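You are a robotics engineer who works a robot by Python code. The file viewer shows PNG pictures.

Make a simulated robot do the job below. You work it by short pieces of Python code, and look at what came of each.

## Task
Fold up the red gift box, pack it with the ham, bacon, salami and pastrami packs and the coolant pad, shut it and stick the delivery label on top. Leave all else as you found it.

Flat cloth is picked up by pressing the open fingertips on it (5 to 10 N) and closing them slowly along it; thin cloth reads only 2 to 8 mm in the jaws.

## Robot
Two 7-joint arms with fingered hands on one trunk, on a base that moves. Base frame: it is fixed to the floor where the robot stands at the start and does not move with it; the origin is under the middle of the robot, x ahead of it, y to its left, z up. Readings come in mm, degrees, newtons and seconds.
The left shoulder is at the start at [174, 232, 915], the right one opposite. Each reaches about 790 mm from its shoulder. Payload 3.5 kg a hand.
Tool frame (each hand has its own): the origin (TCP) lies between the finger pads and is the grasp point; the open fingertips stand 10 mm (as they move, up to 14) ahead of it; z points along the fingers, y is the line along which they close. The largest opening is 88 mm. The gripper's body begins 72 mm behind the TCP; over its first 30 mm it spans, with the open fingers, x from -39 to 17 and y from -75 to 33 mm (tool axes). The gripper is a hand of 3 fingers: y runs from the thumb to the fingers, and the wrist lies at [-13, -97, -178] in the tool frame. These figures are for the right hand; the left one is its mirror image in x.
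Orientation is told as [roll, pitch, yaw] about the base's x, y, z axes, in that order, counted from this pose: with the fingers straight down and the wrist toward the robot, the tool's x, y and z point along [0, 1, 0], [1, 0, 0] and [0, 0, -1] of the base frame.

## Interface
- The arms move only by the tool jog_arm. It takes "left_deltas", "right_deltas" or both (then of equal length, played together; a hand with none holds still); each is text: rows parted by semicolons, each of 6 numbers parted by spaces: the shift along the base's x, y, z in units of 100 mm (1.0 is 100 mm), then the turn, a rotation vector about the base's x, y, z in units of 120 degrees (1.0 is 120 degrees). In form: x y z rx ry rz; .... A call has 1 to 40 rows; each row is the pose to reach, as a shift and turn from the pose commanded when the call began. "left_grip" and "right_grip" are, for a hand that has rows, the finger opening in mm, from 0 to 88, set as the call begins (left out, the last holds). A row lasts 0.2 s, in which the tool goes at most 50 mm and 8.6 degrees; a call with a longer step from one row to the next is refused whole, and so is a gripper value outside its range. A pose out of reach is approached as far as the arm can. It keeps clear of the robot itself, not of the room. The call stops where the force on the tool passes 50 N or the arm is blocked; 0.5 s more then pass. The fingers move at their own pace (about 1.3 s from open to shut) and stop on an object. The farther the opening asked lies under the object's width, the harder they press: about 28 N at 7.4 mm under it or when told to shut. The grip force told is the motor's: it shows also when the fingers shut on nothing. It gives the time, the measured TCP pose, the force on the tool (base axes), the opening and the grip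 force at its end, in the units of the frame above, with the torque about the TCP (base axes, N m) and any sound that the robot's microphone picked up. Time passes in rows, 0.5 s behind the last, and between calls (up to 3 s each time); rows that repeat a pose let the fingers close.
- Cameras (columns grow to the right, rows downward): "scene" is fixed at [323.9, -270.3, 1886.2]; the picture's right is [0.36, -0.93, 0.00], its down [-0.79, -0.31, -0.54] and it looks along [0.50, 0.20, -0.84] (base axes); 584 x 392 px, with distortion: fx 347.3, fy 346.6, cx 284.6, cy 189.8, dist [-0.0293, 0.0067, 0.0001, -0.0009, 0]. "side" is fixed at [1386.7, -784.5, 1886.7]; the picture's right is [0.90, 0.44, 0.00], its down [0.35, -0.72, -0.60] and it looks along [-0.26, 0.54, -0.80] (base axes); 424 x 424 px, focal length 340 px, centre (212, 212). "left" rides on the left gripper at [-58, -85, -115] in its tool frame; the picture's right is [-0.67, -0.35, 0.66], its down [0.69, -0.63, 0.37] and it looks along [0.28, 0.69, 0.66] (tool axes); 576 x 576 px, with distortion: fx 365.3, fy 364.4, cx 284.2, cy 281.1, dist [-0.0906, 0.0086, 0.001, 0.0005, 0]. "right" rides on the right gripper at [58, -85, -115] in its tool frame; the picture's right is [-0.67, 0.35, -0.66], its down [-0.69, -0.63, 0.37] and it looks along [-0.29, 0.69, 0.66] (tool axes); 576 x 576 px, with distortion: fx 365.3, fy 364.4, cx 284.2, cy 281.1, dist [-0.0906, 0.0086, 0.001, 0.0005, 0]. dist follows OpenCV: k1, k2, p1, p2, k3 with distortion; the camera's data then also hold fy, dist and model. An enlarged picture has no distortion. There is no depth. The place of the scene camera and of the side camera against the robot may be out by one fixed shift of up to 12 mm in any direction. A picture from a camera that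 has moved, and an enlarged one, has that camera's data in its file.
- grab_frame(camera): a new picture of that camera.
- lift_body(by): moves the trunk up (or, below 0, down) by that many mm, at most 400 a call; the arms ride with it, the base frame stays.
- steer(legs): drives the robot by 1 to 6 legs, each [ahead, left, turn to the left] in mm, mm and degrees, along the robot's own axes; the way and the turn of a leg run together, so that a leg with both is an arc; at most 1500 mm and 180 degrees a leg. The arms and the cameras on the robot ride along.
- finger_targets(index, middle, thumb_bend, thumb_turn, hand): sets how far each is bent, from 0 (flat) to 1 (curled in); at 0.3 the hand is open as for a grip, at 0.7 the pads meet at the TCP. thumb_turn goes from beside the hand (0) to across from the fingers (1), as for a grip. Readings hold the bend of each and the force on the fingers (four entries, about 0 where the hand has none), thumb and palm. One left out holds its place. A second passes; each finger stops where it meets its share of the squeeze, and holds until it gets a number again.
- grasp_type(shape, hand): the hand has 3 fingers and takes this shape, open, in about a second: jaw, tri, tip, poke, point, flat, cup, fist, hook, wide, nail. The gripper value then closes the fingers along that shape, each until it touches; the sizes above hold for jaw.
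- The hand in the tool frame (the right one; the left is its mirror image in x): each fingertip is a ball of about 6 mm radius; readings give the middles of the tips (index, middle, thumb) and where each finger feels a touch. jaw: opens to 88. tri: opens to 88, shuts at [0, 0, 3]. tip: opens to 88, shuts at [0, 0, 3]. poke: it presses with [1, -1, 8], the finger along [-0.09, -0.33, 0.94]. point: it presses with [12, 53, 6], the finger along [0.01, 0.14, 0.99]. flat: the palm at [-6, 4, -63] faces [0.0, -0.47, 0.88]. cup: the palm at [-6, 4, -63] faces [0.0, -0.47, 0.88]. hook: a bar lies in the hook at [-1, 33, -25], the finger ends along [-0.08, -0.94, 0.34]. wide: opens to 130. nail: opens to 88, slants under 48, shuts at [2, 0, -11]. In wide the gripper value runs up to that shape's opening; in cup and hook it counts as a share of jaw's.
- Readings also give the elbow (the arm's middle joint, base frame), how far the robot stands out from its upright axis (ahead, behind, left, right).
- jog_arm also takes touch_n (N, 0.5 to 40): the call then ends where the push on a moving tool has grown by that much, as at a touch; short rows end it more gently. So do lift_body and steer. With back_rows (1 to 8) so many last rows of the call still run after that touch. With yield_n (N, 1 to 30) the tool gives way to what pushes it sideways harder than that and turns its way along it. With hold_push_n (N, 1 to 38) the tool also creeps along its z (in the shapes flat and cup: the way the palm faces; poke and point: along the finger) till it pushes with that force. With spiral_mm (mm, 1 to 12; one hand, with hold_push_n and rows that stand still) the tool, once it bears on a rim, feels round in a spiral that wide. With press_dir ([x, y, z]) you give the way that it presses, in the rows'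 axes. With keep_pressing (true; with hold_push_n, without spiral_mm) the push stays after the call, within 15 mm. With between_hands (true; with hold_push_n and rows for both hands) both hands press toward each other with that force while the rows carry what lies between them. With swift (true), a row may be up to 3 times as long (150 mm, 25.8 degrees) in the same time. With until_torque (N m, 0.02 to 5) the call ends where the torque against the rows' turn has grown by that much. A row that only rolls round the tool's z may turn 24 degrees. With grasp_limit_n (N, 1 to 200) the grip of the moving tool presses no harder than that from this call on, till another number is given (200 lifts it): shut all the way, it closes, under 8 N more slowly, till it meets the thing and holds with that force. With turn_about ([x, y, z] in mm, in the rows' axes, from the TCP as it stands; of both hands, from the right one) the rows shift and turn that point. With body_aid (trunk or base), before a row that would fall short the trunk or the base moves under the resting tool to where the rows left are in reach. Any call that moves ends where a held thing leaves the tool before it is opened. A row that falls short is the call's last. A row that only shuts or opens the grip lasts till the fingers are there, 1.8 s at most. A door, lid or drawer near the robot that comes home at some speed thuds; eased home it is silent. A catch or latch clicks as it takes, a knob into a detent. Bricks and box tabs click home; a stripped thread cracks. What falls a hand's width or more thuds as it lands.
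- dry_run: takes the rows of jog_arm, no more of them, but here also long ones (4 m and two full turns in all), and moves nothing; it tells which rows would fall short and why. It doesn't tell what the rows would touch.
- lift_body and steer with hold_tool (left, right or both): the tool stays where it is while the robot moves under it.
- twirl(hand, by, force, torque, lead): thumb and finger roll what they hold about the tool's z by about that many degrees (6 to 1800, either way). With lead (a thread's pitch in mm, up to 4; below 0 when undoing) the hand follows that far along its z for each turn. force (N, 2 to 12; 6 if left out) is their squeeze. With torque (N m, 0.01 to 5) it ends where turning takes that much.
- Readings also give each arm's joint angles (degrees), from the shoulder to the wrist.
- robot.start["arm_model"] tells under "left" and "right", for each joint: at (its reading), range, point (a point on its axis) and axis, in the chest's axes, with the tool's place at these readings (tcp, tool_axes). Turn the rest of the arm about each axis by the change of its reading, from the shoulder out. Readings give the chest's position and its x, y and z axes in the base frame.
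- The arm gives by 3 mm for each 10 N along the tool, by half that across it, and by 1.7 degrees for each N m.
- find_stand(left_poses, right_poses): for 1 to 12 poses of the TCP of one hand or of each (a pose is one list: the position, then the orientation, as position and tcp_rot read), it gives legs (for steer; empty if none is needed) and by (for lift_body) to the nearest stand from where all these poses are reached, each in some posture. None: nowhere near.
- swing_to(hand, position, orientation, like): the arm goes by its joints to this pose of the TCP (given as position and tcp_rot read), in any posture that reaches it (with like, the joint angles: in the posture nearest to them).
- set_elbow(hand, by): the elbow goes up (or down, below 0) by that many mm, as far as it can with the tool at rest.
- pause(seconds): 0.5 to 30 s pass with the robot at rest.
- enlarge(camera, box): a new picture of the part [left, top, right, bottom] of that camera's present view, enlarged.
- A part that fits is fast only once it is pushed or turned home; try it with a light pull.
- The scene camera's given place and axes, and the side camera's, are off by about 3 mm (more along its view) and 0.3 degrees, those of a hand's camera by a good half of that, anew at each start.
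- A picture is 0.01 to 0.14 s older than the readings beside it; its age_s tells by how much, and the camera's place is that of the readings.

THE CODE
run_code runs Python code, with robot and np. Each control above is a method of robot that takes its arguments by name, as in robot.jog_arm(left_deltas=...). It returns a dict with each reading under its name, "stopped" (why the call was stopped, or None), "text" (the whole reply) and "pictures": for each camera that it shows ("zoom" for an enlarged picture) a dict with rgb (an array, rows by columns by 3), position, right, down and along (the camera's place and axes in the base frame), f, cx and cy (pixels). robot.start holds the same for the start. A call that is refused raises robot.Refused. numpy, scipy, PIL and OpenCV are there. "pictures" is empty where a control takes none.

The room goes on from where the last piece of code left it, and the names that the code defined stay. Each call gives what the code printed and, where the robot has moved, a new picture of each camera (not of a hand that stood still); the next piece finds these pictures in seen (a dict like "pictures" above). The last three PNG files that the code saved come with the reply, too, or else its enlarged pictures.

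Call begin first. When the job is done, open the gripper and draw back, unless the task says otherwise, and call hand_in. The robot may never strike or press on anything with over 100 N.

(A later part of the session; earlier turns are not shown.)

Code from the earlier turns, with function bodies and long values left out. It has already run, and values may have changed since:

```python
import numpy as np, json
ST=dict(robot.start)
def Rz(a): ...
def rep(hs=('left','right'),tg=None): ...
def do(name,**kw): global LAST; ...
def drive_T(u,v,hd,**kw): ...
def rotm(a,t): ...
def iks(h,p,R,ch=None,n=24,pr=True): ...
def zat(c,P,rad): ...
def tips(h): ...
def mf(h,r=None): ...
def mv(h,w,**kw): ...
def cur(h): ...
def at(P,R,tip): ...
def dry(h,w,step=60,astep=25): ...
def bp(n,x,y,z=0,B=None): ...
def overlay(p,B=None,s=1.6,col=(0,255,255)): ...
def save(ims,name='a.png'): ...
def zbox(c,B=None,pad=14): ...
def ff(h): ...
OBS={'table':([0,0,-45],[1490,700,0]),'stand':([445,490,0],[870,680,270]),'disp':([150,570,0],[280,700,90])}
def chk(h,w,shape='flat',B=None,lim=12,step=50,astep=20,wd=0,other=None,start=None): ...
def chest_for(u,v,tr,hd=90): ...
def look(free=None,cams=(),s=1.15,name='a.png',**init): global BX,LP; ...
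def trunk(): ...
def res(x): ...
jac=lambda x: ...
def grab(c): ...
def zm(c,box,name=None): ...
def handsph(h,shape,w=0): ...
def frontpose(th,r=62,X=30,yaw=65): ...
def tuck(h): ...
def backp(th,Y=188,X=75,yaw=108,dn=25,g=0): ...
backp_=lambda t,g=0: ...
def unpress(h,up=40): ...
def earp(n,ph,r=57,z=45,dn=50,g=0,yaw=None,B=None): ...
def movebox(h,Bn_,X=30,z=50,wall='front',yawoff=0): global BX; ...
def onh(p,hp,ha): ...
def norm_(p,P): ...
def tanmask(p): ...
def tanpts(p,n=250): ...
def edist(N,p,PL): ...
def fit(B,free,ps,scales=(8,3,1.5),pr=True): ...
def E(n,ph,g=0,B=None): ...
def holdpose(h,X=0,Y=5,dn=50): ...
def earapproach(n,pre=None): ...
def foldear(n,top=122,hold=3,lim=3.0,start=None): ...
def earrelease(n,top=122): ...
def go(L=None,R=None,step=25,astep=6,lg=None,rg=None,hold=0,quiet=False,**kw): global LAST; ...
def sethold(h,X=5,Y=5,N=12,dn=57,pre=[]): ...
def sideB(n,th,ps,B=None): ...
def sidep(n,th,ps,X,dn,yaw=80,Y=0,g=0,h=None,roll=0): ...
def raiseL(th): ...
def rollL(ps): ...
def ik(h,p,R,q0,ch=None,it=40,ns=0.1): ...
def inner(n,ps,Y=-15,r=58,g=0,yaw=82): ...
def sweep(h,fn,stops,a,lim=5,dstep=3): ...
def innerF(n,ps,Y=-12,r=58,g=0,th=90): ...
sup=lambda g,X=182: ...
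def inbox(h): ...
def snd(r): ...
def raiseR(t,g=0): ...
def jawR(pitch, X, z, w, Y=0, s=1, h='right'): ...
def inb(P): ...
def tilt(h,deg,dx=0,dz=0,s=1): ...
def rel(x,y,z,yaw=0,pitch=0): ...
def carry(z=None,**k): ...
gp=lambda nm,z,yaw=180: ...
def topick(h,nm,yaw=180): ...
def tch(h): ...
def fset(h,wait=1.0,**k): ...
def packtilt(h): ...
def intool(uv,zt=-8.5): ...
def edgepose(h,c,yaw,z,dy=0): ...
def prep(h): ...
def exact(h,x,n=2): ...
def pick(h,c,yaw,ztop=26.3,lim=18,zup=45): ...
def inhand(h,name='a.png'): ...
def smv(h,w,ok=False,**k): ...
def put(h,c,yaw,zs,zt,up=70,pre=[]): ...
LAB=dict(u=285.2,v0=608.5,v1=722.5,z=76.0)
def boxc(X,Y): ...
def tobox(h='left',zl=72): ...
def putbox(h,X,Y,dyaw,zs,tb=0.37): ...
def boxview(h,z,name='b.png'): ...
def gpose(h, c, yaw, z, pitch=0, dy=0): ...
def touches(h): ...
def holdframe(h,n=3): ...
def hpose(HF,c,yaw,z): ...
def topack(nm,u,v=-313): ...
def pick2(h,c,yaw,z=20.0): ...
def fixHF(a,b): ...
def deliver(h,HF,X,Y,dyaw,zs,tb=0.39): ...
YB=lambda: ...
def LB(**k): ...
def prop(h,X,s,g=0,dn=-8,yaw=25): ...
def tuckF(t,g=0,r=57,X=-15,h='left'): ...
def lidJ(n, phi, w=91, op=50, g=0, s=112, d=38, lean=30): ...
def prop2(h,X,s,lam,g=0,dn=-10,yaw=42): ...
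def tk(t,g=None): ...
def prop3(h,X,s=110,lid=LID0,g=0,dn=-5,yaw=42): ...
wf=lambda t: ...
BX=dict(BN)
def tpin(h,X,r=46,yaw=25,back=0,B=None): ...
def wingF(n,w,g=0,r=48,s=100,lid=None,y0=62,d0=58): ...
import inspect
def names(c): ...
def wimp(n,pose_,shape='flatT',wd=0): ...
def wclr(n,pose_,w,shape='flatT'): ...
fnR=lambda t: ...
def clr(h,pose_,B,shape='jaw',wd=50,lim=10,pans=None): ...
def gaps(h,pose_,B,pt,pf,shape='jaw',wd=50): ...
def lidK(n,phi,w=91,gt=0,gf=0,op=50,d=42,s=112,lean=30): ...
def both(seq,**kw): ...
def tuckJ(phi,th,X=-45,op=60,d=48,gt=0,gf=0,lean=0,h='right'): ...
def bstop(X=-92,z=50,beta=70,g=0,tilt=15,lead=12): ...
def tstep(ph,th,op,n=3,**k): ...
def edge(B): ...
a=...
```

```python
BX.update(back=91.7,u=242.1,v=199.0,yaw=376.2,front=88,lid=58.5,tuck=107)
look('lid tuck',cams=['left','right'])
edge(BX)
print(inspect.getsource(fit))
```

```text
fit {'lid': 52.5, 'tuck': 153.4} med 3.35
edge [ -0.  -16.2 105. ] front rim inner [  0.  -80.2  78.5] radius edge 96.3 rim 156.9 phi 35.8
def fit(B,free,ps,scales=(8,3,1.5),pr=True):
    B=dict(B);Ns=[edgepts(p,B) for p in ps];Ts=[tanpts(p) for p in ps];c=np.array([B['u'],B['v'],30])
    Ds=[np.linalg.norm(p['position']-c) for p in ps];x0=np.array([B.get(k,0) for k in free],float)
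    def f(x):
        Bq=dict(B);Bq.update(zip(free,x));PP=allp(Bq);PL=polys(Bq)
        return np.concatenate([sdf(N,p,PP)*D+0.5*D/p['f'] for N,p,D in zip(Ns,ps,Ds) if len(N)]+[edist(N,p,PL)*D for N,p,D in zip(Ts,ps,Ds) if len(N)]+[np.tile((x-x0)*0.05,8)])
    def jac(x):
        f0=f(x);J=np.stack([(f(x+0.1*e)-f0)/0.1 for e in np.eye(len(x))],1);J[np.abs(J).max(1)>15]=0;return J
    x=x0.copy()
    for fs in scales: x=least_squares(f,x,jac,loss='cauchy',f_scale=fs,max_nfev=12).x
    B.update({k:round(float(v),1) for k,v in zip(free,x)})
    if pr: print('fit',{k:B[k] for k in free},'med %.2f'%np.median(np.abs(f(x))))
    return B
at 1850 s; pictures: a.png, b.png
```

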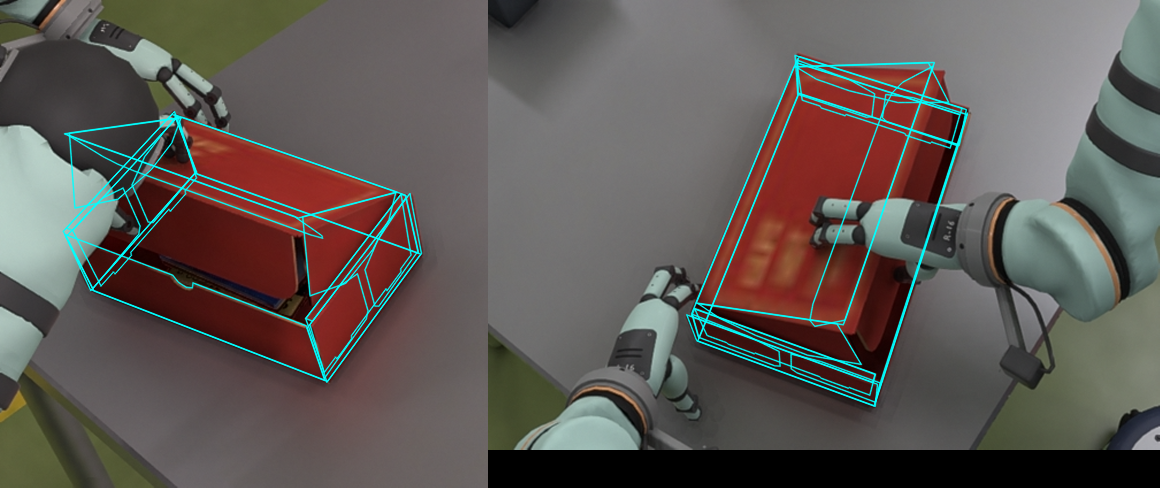

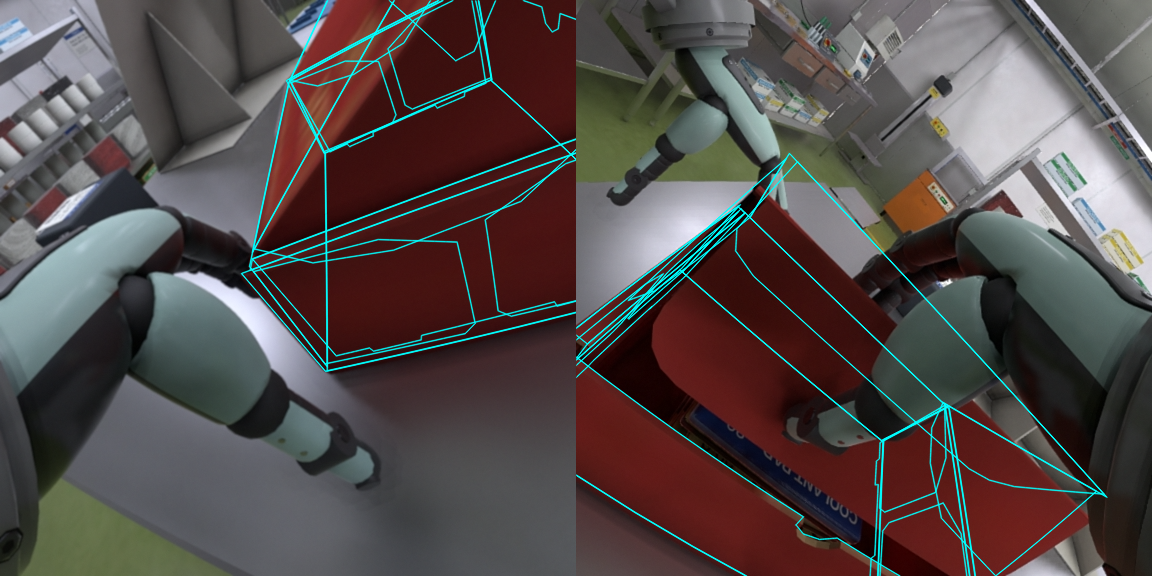

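```python
BX.update(back=91.7,u=242.1,v=199.0,yaw=376.2,front=88,lid=58.5,tuck=107)
Pq=[zbox('side'),zbox('scene'),grab('right')]
B2=fit(BX,['lid','tuck'],Pq,scales=(2,1.5));edge(B2)
if abs(B2['tuck']-107)<6: BX=B2
save([overlay(p_,s=1.15) for p_ in Pq[:2]],'a.png');save([overlay(Pq[2],s=1.6)],'b.png')
```

```text
fit {'lid': 58.2, 'tuck': 105.7} med 3.44
edge [ -0.  -75.9  87.3] front rim inner [  0.  -80.2  78.5] radius edge 152.8 rim 156.9 phi 30.1
at 1850 s; pictures: a.png, b.png
```

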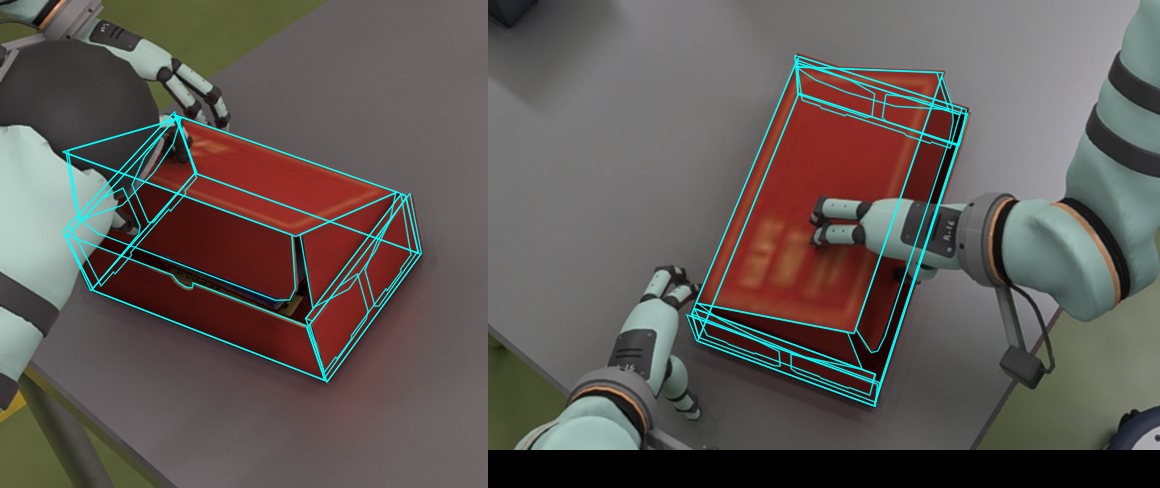

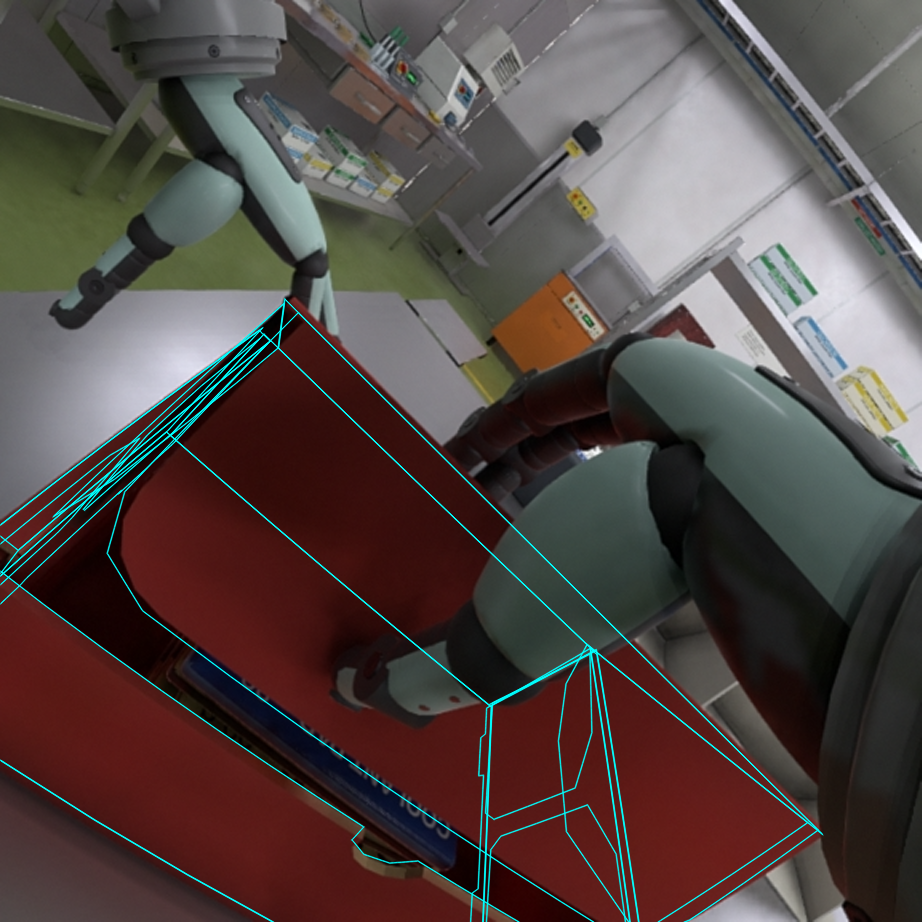

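```python
for a in ((28,111,58),(25.5,111,58),(23.5,111,58)):
    r=tstep(*a,n=2)
    if max(ff('right'))>8: break
rep(['right']);print(inb(tips('right')).round(1))
BX.update(lid=180-91.7-a[0]+0.5,tuck=106)
Pq=[zbox('side'),zbox('scene'),grab('right')]
B2=fit(BX,['lid','tuck'],Pq,scales=(2,1.5));edge(B2)
save([overlay(p_,s=1.15) for p_ in Pq[:2]],'a.png');save([overlay(Pq[2],s=1.6)],'b.png')
```

```text
(28, 111, 58) w  [0.5, 0.3, 0.0, 0.0, 2.4, 0.0] [ 1.32 -1.93  2.3 ] L [2.3, 0.1] [-0.24  2.93  1.1 ] [] 
(25.5, 111, 58) w  [0.7, 0.1, 0.0, 0.0, 2.7, 0.1] [ 0.69 -2.3   1.5 ] L [1.8, 0.0] [-0.89  2.25  0.1 ] [] 
(23.5, 111, 58) w  [0.4, 0.1, 0.0, 0.0, 2.7, 0.0] [-0.41 -3.62 -0.2 ] L [1.4, 0.0] [-0.32  1.26 -0.2 ] [] 
R [211.2 143.4 113.1]  F [-0.4 -3.6 -0.2] w 60.1 g 0.1 ff [0.4, 0.1, 0.0, 0.0, 2.7, 0.0] el [492.  21. 408.] q [111, 21, -111, 110, 48, -90, 154]
[[-49.9 -12.  126.5]
 [-35.7 -13.1 127.5]
 [-45.  -74.6  93.5]]
fit {'lid': 64.8, 'tuck': 108.9} med 1.45
edge [ -0.  -71.8  69.2] front rim inner [  0.  -80.2  78.5] radius edge 148.8 rim 156.9 phi 23.5
at 1853 s; pictures: scene, right, side, a.png, b.png
```

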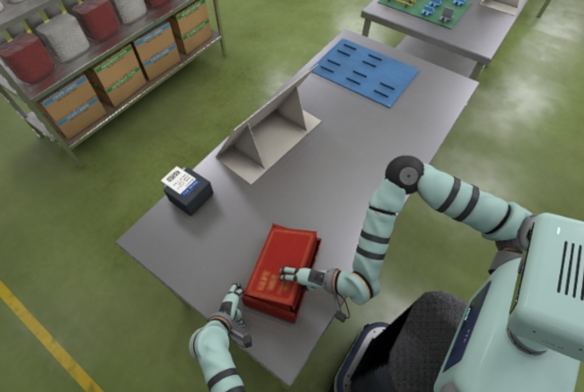

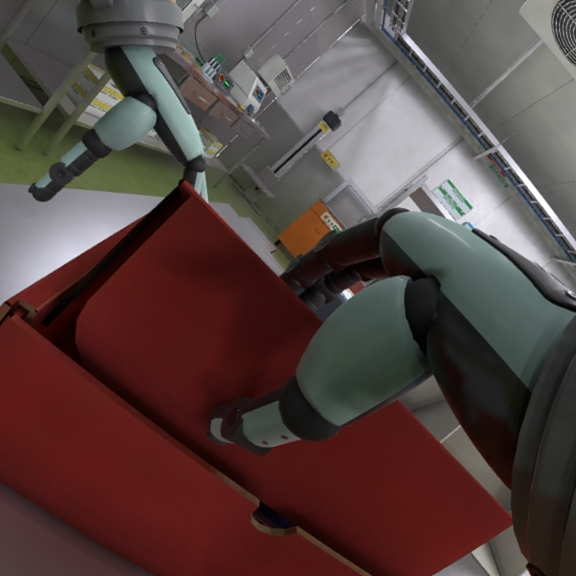

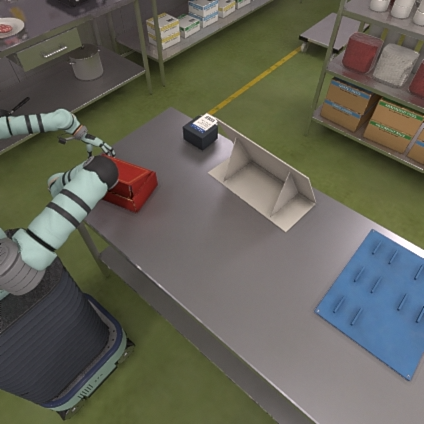

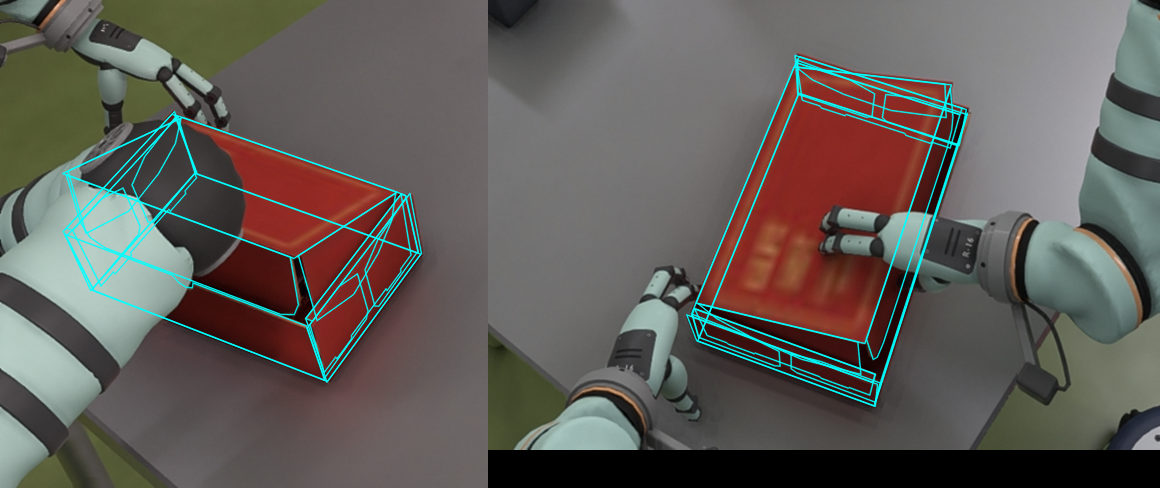

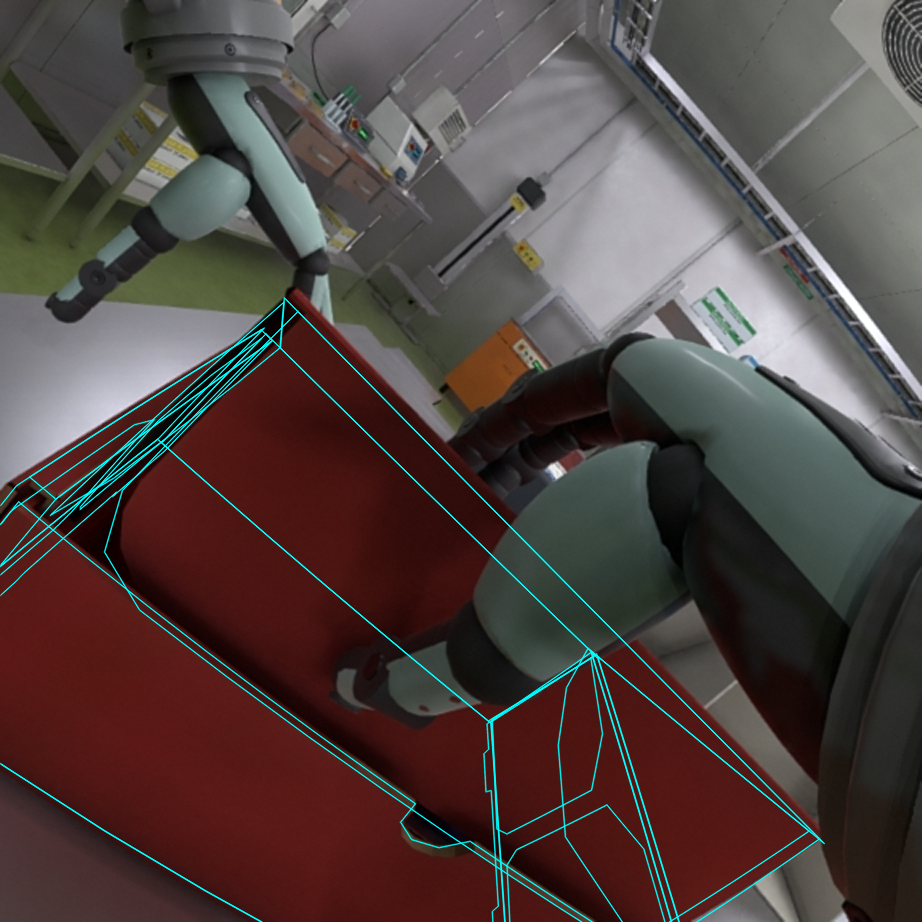

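```python
Rb_=Rz(BX['yaw']);FT=np.array([-2,36.,3]);pc_,Rc_=cur('right')
def lidP(phi,X,s,pitch,g=0):
    Bq=LB(lid=180-BX['back']-phi,tuck=90+phi*0.6);P=bp('lid',X,157+s,-7.8-g,Bq)
    y=Rb_@np.array([0,np.cos(np.radians(pitch)),np.sin(np.radians(pitch))]);z=Rb_@np.array([0,np.sin(np.radians(pitch)),-np.cos(np.radians(pitch))])
    return at(P,np.c_[np.cross(y,z),y,z],FT),Bq
print(np.degrees(np.arcsin(Rc_[2,1])))
SEQ=[(23,101,22),(21.5,103,14),(19,104,8),(14,104,5),(9,104,5),(4,104,5)]
for ph,s_,pi_ in SEQ+[(0,104,5)]:
    po,Bq=lidP(ph,-43,s_,pi_);print(ph,clr('right',po,Bq,wd=60))
assert dry('right',[lidP(ph,-43,s_,pi_)[0] for ph,s_,pi_ in SEQ+[(-3,104,5)]])
for ph,s_,pi_ in SEQ:
    for _ in range(2):
        r=mv('right',[lidP(ph,-43,s_,pi_)[0]],step=4,astep=4,hold=1,quiet=True)
        if not r['stopped']: break
    print(ph,ff('right'),mf('right'),ff('left')[:2],snd(r))
    if max(ff('right'))>10: break
BX.update(lid=180-91.7-ph,tuck=90+ph*0.6)
Pq=[zbox('side'),zbox('scene'),grab('right'),grab('left')]
save([overlay(p_,s=1.15) for p_ in Pq[:2]],'a.png');save([overlay(p_,s=1.0) for p_ in Pq[2:]],'b.png')
```

```text
28.30554557792937
23 middle-lid -0.0 index-lid -0.0 thumb-tuck 1.4
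21.5 middle-lid -0.1 index-lid 0.2 thumb-tuck 8.0
19 middle-lid -0.1 index-lid 0.3
14 middle-lid -0.2 index-lid 0.4
9 middle-lid -0.2 index-lid 0.5
4 middle-lid -0.3 index-lid 0.6
0 middle-lid -0.3 index-lid 0.6
dry right 7 every row is in reach
23 [1.9, 1.8, 0.0, 0.0, 2.2, 0.0] [0.84 1.15 1.4 ] [1.7, 0.0] []
21.5 [0.7, 1.4, 0.0, 0.0, 0.0, 0.1] [-0.45  2.57  1.2 ] [0.0, 0.0] []
19 [0.1, 0.0, 0.0, 0.0, 0.0, 0.0] [-0.15  0.17  0.2 ] [0.1, 0.1] []
14 [0.0, 2.6, 0.0, 0.0, 0.1, 0.1] [0.14 0.66 2.5 ] [0.1, 0.0] []
9 [0.1, 2.6, 0.0, 0.0, 0.1, 0.0] [-1.7  0.6  2.3] [0.1, 0.0] []
4 [0.0, 2.4, 0.1, 0.1, 0.1, 0.0] [-1.21  0.31  2.3 ] [0.1, 0.1] []
at 1860 s; pictures: scene, right, side, a.png, b.png
```

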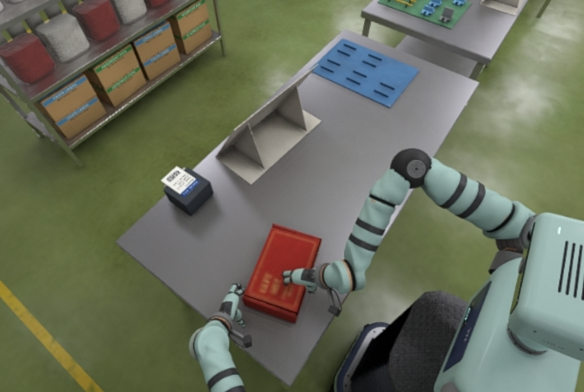

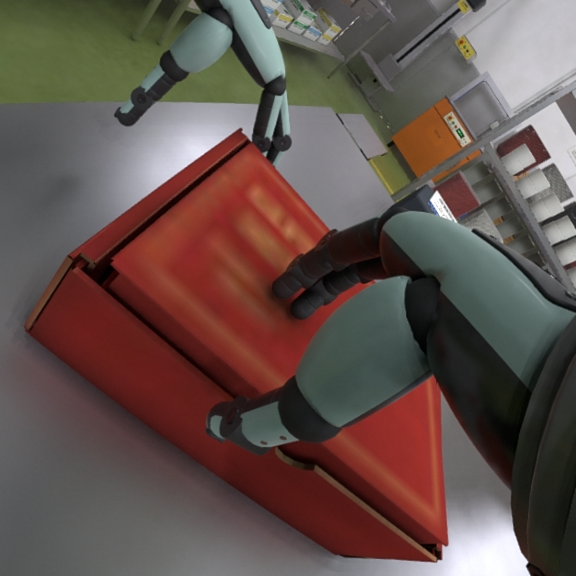

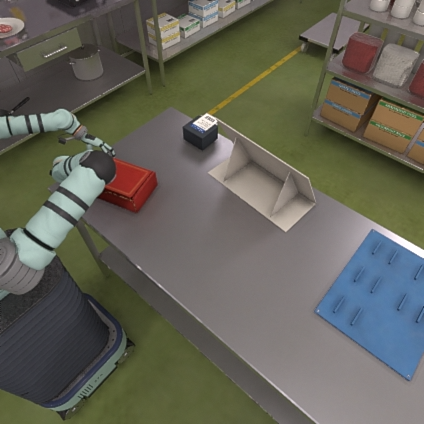

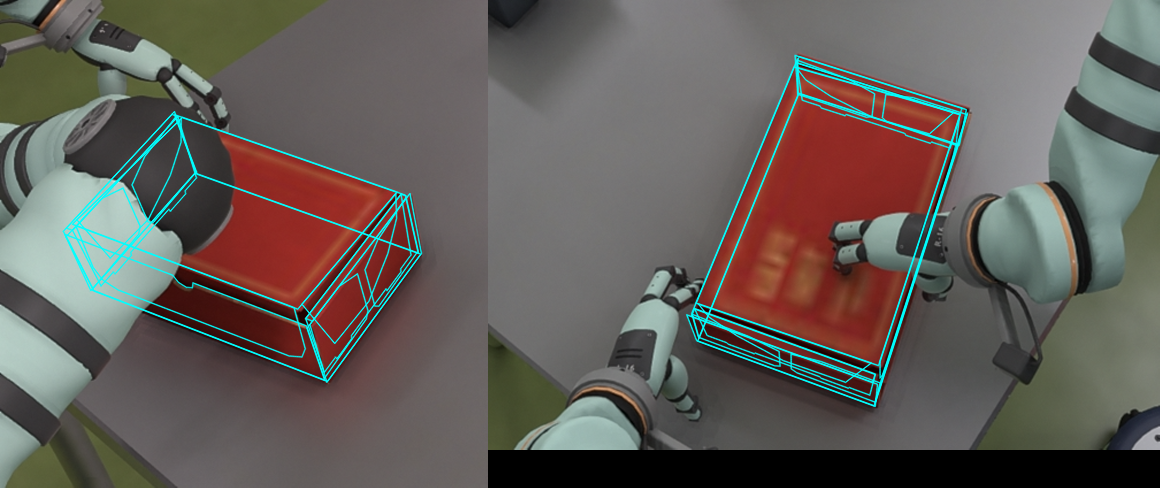

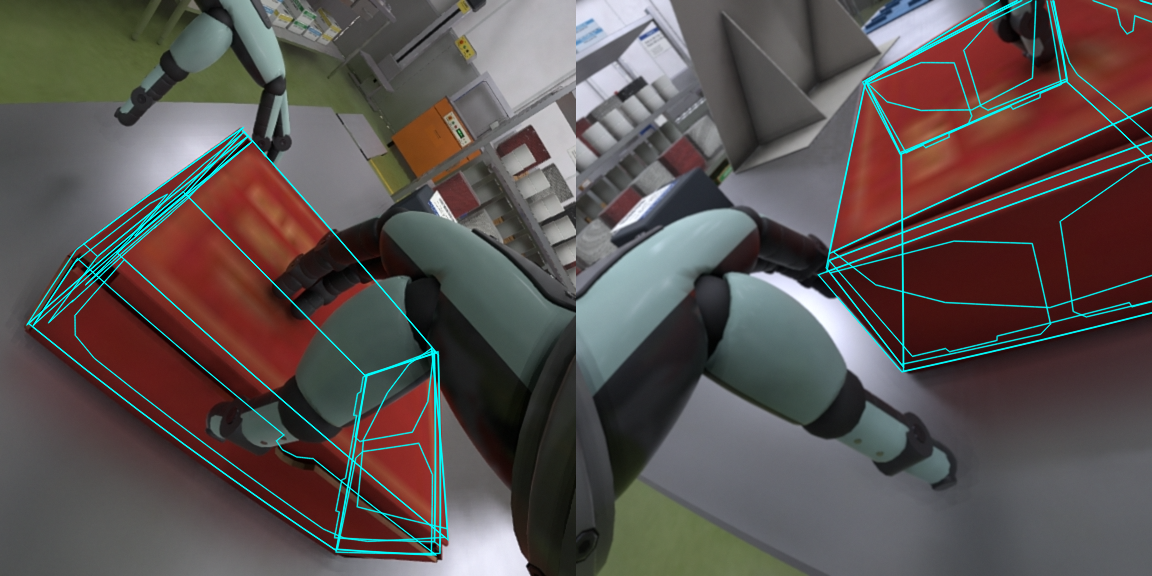

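```python
for ph in (2,0.5,-1,-2,-3,-4):
    r=mv('right',[lidP(ph,-43,104,5)[0]],step=2,astep=4,hold=2,quiet=True)
    print(ph,ff('right'),mf('right'),inb(tips('right'))[:2,2].round(1),snd(r),r['stopped'])
    if sum(ff('right')[:2])>7: break
r=do('pause',seconds=4);print(ff('right'),mf('right'),snd(r))
BX.update(lid=180-91.7,tuck=90)
Pq=[zbox('side'),zbox('scene'),grab('right'),grab('left')]
save([p_['rgb'] for p_ in Pq[:2]],'a.png')
```

```text
2 [0.0, 2.1, 0.0, 0.0, 0.0, 0.0] [0.61 0.64 2.29] [93.  92.9] [] None
0.5 [0.0, 1.5, 0.0, 0.0, 0.0, 0.0] [-0.31 -0.32  1.75] [87.  86.9] [] None
-1 [0.0, 2.2, 0.1, 0.0, 0.1, 0.1] [ 0.79 -0.58  2.03] [84.5 83.7] [] None
-2 [0.0, 4.1, 0.0, 0.1, 0.0, 0.1] [ 1.29 -0.16  4.35] [84.  84.2] [] None
-3 [0.0, 6.2, 0.0, 0.1, 0.0, 0.0] [0.08 0.64 5.65] [83.7 84. ] [] None
-4 [0.1, 11.8, 0.0, 0.0, 0.0, 0.0] [ 0.15  0.44 10.38] [83.1 83.7] [] None
[0.1, 10.8, 0.0, 0.0, 0.0, 0.1] [ 0.25  0.92 11.51] []
at 1870 s; pictures: scene, right, side, a.png
```

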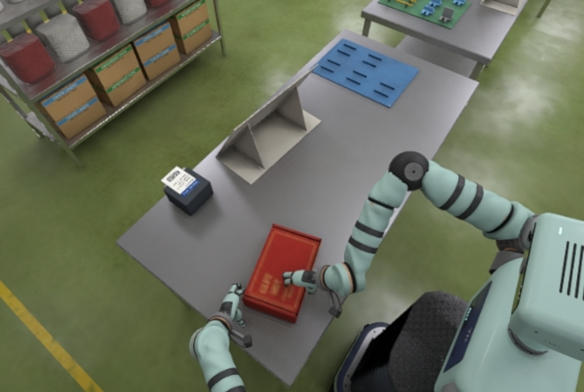

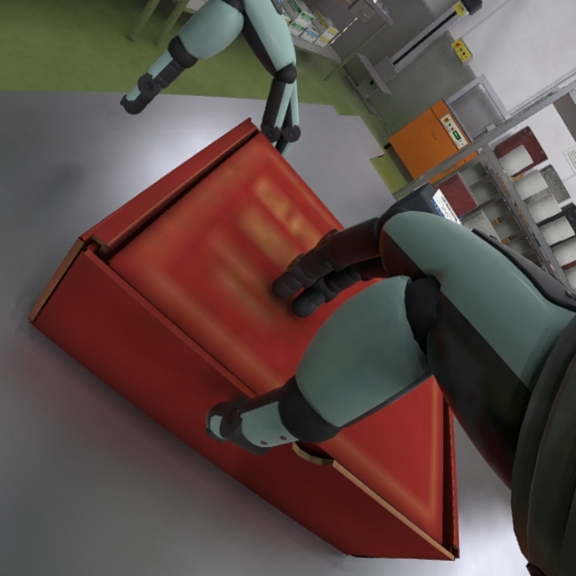

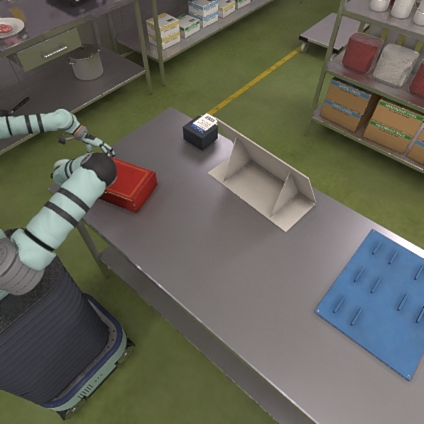

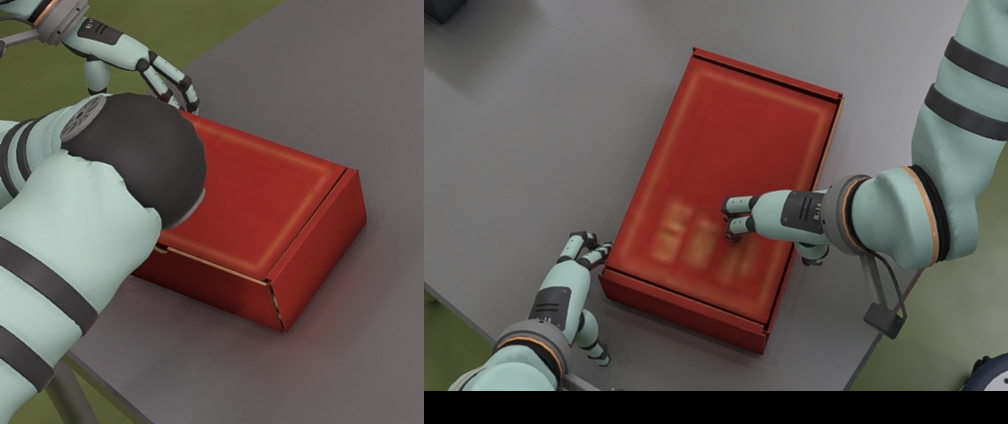

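```python
r=mv('right',[lidP(-3,-43,104,5)[0]],step=2,hold=1,quiet=True);r=do('pause',seconds=15);print(ff('right'))
for g_ in (0,2,4,7,12):
    r=mv('right',[lidP(-2,-43,104,5,g=g_)[0]],step=2,hold=2,quiet=True);print(g_,ff('right')[:2],inb(tips('right'))[:2,2].round(1),snd(r))
r=mv('right',[lidP(0,-43,104,5,g=45)[0]],step=12,hold=1)
do('pause',seconds=3)
Pq=[zbox('side'),zbox('scene'),grab('right'),grab('left')]
save([p_['rgb'] for p_ in Pq[:2]],'a.png');save([overlay(p_,s=1.0) for p_ in Pq[2:]],'b.png')
```

```text
[0.1, 6.5, 0.1, 0.1, 0.0, 0.0]
0 [0.0, 4.3] [84.5 84.4] []
2 [0.0, 1.2] [84.4 83.8] []
4 [0.0, 0.0] [85.8 85.7] []
7 [0.1, 0.0] [89.4 89.3] []
12 [0.0, 0.0] [95.6 95.5] []
R [216.  126.  131.5] err 1.0/0.1 F [ 0.4 -0.9  1. ] w 57.1 g 0.0 ff [0.0, 0.0, 0.0, 0.1, 0.1, 0.1] el [504.   9. 452.] q [118, 26, -106, 106, 74, -69, 126]
at 1894 s; pictures: scene, right, side, a.png, b.png
```

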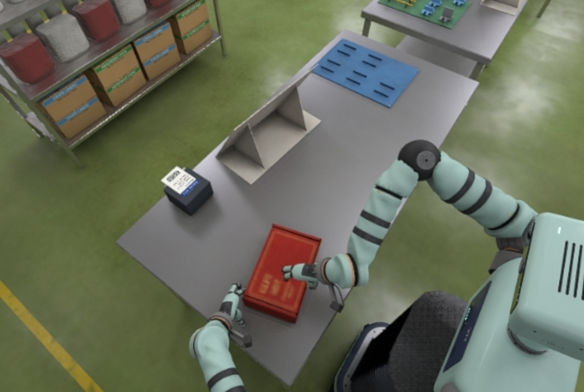

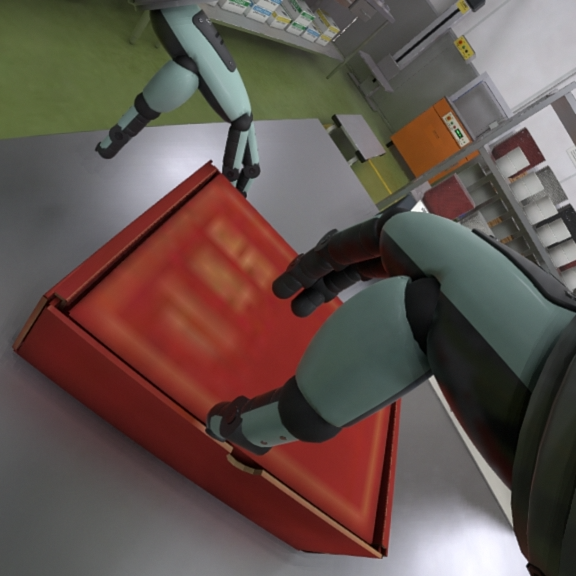

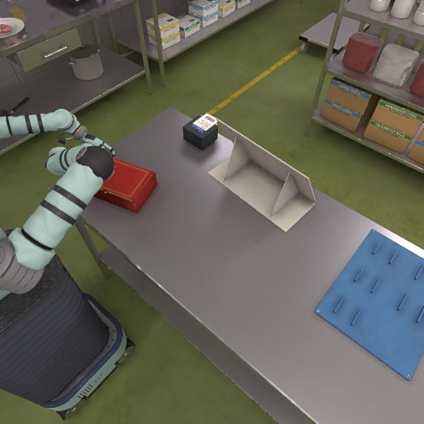

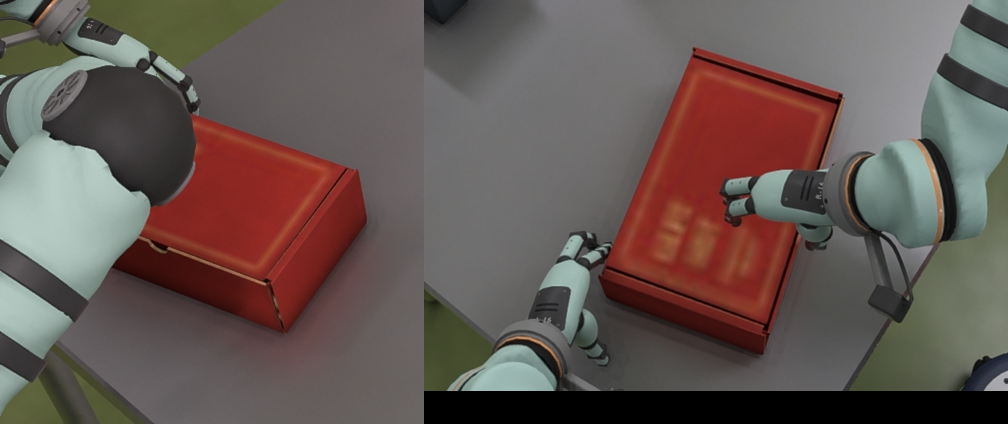

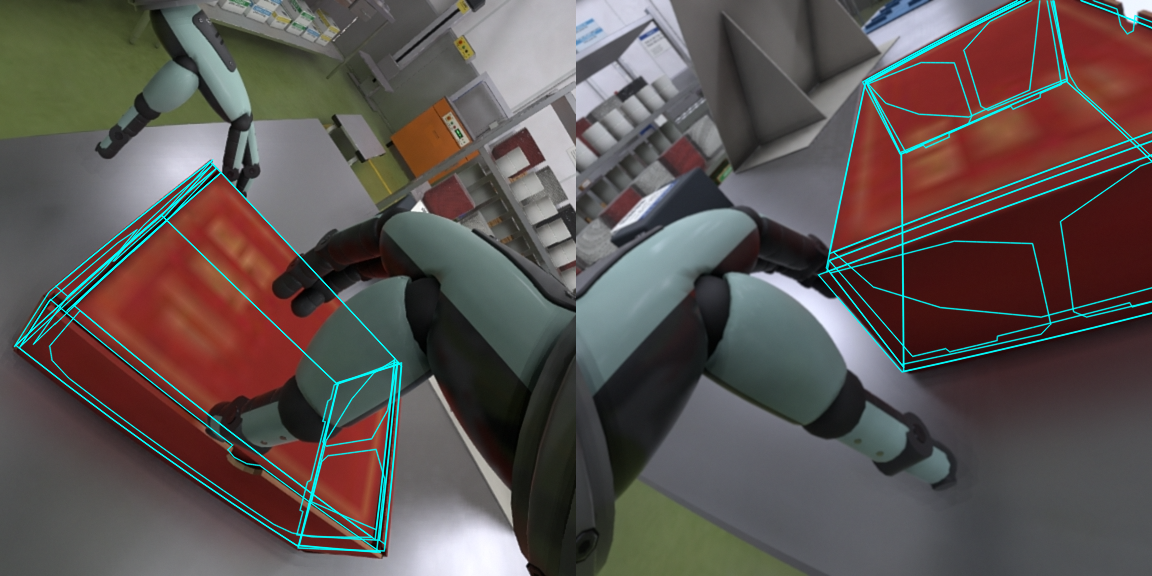

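```python
pl_,Rl_=cur('left');Yb_=Rz(BX['yaw'])[:,1]
wl_=[(pl_+Yb_*12,Rl_),(pl_+Yb_*18+np.array([-10,0,80]),Rl_),(pl_+np.array([-50,0,200]),Rl_)]
chk('left',wl_,'jaw',wd=88);r=smv('left',wl_[:1],step=8);r=smv('left',wl_[1:])
pr_,Rr_=cur('right');r=smv('right',[(pr_+np.array([0,0,60]),Rr_),(pr_+np.array([230,60,150]),Rr_)])
print(LAB,OBS)
save([zat('side',np.array([285,660,76.]),110)['rgb'],zat('scene',np.array([285,660,76.]),110)['rgb']],'a.png')
```

```text
chk left n 6 ik 0 marg 25 q6 -90..-62 
L [ 86.8 243.1  44. ] err 0.9/0.4 F [ 0.3 -1.4 -0.1] w 86.8 g 0.1 ff [0.0, 0.0, 0.0, 0.0, 0.0, 0.0] el [-124.  -59.  255.] q [62, 54, -58, 66, 137, -60, -28]
L [ 40.4 230.5 243.3] err 1.4/0.4 F [-0.1 -0.3 -0.2] w 86.8 g 0.0 ff [0.0, 0.0, 0.1, 0.1, 0.0, 0.0] el [-157.  -78.  354.] q [77, 69, -55, 73, 148, -79, -10]
R [445.4 187.6 280.2] err 2.7/0.1 F [ 0.4 -0.3 -0.1] w 57.1 g 0.1 ff [0.1, 0.0, 0.1, 0.0, 0.0, 0.0] el [719. -88. 503.] q [124, 72, -105, 114, 95, -58, 76]
{'u': 285.2, 'v0': 608.5, 'v1': 722.5, 'z': 76.0} {'table': ([4, 1, -45], [1490, 705, 0]), 'stand': ([445, 490, 0], [870, 680, 270]), 'disp': ([228, 585, 0], [342, 699, 77])}
at 1902 s; pictures: scene, right, left, side, a.png
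```

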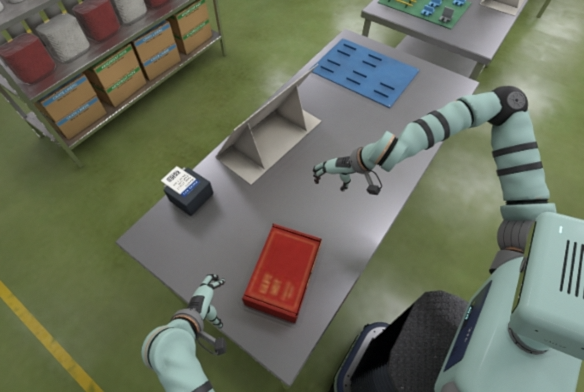

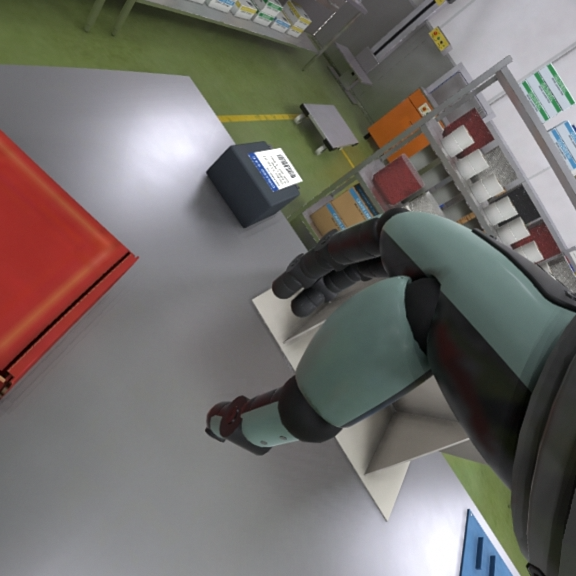

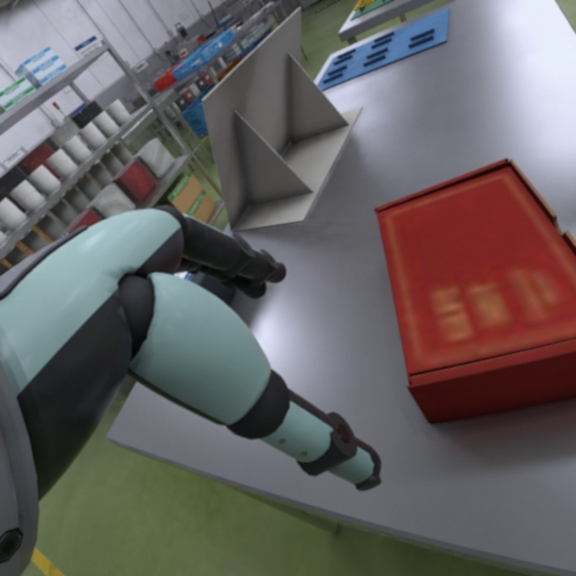

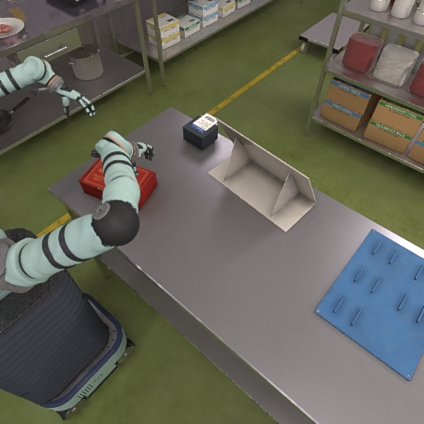

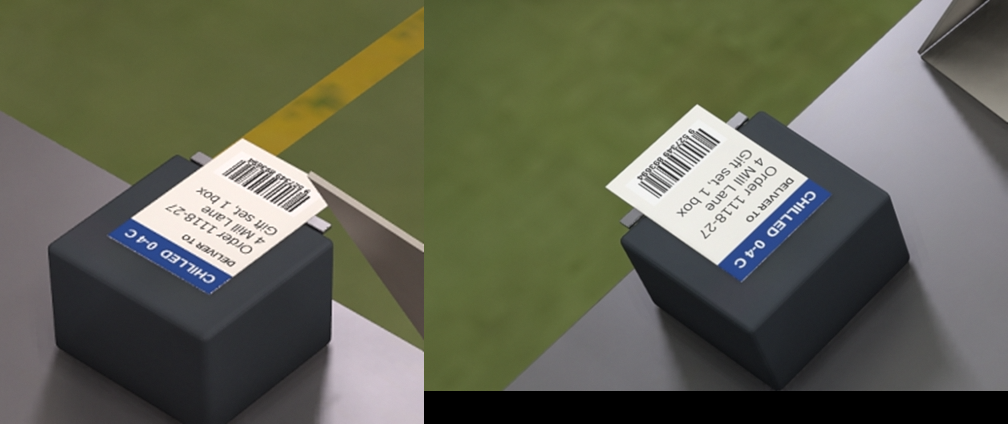

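```python
BX.update(lid=180-91.7+1.5,tuck=89,wL=88,wR=88)
def LBR(yaw,pt,flip=True,roll=0):
    z=Rz(yaw)@np.array([0,np.cos(np.radians(pt)),-np.sin(np.radians(pt))]);y=Rz(yaw)@np.array([0,-np.sin(np.radians(pt)),-np.cos(np.radians(pt))])*(1 if flip else -1)
    return rotm(z,np.radians(roll))@np.c_[np.cross(y,z),y,z]
def labP(pt,flip=True,X=24,up=0):
    # far edge of the label on the lid at Y=+57
    Rr_=LBR(YB(),pt,flip);far=bp('base',X,57,79.5+up);return far-Rr_[:,2]*(104+3),Rr_
for flip,pt in ((True,11),(True,16),(False,20),(False,30)):
    po=labP(pt,flip);print(flip,pt,po[0].round(),clr('right',po,BX,wd=0,lim=20),'|open',clr('right',po,BX,wd=12,lim=20))
for (u_,v_,tr_) in ((200,-420,230),(200,-480,230),(120,-450,230),(200,-450,150),(280,-450,150)):
    print(u_,v_,tr_);iks('right',*labP(13),ch=chest_for(u_,v_,tr_,90),n=14)
print('pick')
for (u_,v_,tr_) in ((400,1330,230),(400,1400,230),(480,1350,150)):
    print(u_,v_,tr_);iks('right',np.array([285,715,76.]),LBR(180,0),ch=chest_for(u_,v_,tr_,270),n=14)
```

```text
True 11 [279. 160. 101.] middle-front -2.3 index-front -0.2 middle-lid 0.8 middle-tuck 0.8 index-lid 3.5 index-tuck 3.5 |open middle-front -5.4 index-front -3.0 middle-lid -1.4 middle-tuck -1.4 index-lid 1.1 index-tuck 1.3
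True 16 [278. 162. 110.] middle-front 9.6 index-front 11.9 middle-lid 12.4 middle-tuck 12.4 index-lid 15.0 index-tuck 15.0 |open middle-front 6.6 index-front 9.1 middle-lid 9.9 middle-tuck 9.9 index-lid 12.6 index-tuck 12.6
False 20 [277. 164. 118.]  |open thumb-front 19.2
False 30 [275. 171. 134.]  |open 
200 -420 230
   right [49, 30, -39, 107, 56, -100, -107] marg 37 elbow [ 537. -135.  145.] wrist [308.  11. 240.]
   right [118, 39, -129, 107, 50, -42, -55] marg 18 elbow [482. -66. 455.] wrist [308.  11. 239.]
   right [35, -7, -7, 106, 140, 112, -36] marg 15 elbow [ 379. -210.   71.] wrist [308.  11. 239.]
   right [89, 49, -91, 108, -156, 67, 64] marg 7 elbow [565. -72. 339.] wrist [308.  11. 239.]
200 -480 230
   right [55, 26, -37, 91, 55, -92, -118] marg 49 elbow [ 513. -174.  160.] wrist [308.  11. 240.]
   right [91, 45, -93, 93, -145, 57, 57] marg 18 elbow [ 541. -122.  342.] wrist [308.  11. 239.]
   right [45, -9, 2, 91, 144, 103, -36] marg 13 elbow [ 363. -234.   99.] wrist [308.  11. 239.]
   right [119, 32, -135, 92, 56, -27, -65] marg 11 elbow [ 448. -121.  452.] wrist [308.  11. 239.]
120 -450 230
   right [44, 34, -27, 104, 59, -95, -123] marg 40 elbow [ 489. -189.  139.] wrist [308.  11. 240.]
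   right [38, -7, 10, 103, 144, 111, -50] marg 16 elbow [ 306. -226.   78.] wrist [308.  11. 239.]
   right [78, 59, -79, 105, -150, 61, 48] marg 13 elbow [ 542. -139.  314.] wrist [308.  11. 239.]
   right [117, 48, -135, 104, 42, -30, -63] marg 12 elbow [ 451. -110.  457.] wrist [308.  11. 239.]
200 -450 150
   right [68, 39, -39, 111, 75, -110, -95] marg 32 elbow [551. -92. 125.] wrist [308.  11. 240.]
   right [130, 51, -120, 112, 71, -48, -75] marg 27 elbow [523. -90. 402.] wrist [308.  11. 239.]
   right [107, 56, -90, 112, -143, 70, 58] marg 20 elbow [571. -78. 313.] wrist [308.  11. 239.]
   right [53, -6, -2, 110, 126, 136, -49] marg 17 elbow [ 368. -159.   16.] wrist [308.  11. 239.]
280 -450 150
   right [78, 29, -49, 103, 72, -110, -88] marg 41 elbow [569. -64. 145.] wrist [308.  11. 240.]
   right [127, 39, -111, 103, 78, -56, -72] marg 35 elbow [544. -68. 384.] wrist [308.  11. 239.]
   right [117, 41, -99, 104, -139, 67, 68] marg 25 elbow [568. -56. 342.] wrist [308.  11. 239.]
   right [57, -9, -12, 102, 128, 130, -34] marg 14 elbow [ 424. -151.   32.] wrist [308.  11. 239.]
pick
400 1330 230
   right [71, 42, -79, 100, 39, -82, -65] marg 44 elbow [ 40. 996. 247.] wrist [298. 893. 173.]
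   right [36, 13, -26, 99, 18, -87, -116] marg 35 elbow [ 128. 1104.   76.] wrist [298. 893. 173.]
   right [32, 1, -15, 98, 142, 84, 1] marg 22 elbow [ 180. 1130.   60.] wrist [298. 893. 173.]
400 1400 230
   right [87, 37, -98, 81, 43, -61, -64] marg 48 elbow [  87. 1035.  307.] wrist [298. 893. 173.]
   right [51, 21, -36, 80, 25, -76, -108] marg 43 elbow [ 110. 1107.  136.] wrist [298. 893. 173.]
   right [43, -3, -6, 80, 145, 73, 0] marg 18 elbow [ 206. 1153.   92.] wrist [298. 893. 173.]
   right [98, 34, -115, 81, -164, 55, 98] marg 0 elbow [ 115. 1027.  350.] wrist [298. 893. 173.]
480 1350 150
   right [42, 18, -10, 114, 36, -105, -122] marg 30 elbow [ 178. 1085.   -5.] wrist [298. 893. 173.]
   right [75, 62, -66, 115, 51, -83, -75] marg 28 elbow [  43. 1022.  202.] wrist [298. 893. 173.]
   right [41, 0, 3, 114, 140, 104, -27] marg 22 elbow [ 268. 1102.  -22.] wrist [298. 893. 173.]
at 1902 s; pictures: none, as the robot has not moved
```

```python
do('lift_body',by=float(400-trunk()));print(trunk())
carry(385);rep()
print([ (k,ST[k]) for k in ST if 'stand' in k or 'out' in k])
drive_T(298,-470,90)
drive_T(-450,-470,90)
drive_T(-450,400,90)
```

```text
400.0
dry left 3 every row is in reach
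dry right 3 every row is in reach
L [104.2  78.1 385.7] err 3.2/0.2 F [-0.6  0.  -0.4] w 86.8 g 0.0 ff [0.0, 0.0, 0.0, 0.0, 0.1, 0.0] el [-186. -148.  523.] q [62, 73, -47, 127, 94, -88, 75]
R [478.1  82.5 384.3] err 3.5/0.4 F [-0.  -1.1 -0.6] w 57.1 g 0.1 ff [0.0, 0.0, 0.0, 0.0, 0.1, 0.0] el [ 775. -141.  607.] q [91, 80, -82, 128, 90, -67, 76]
L [104.2  78.1 385.7]  F [-0.6  0.  -0.4] w 86.8 g 0.0 ff [0.0, 0.0, 0.0, 0.0, 0.1, 0.0] el [-186. -148.  523.] q [62, 73, -47, 127, 94, -88, 75]
R [478.1  82.5 384.3]  F [-0.  -1.1 -0.6] w 57.1 g 0.1 ff [0.0, 0.0, 0.0, 0.0, 0.1, 0.0] el [ 775. -141.  607.] q [91, 80, -82, 128, 90, -67, 76]
[('stands out', [494.0, 260.0, 550.0, 544.0]), ("left joints allow a turn about the tool's z of", [100.0, -120.0]), ("right joints allow a turn about the tool's z of", [120.0, -110.0]), ('right hand out of reach, approached as far as the arm can', 'row 1 (row 1: the arm is stretched; short by 4.0 mm and 0.0 degrees)'), ('left hand out of reach, approached as far as the arm can', 'row 1')]
base T [ 296. -474.] 89.9
base T [-467. -465.] 90.1
base T [-447.  392.] 90.5
at 1918 s; pictures: scene, right, left, side
```

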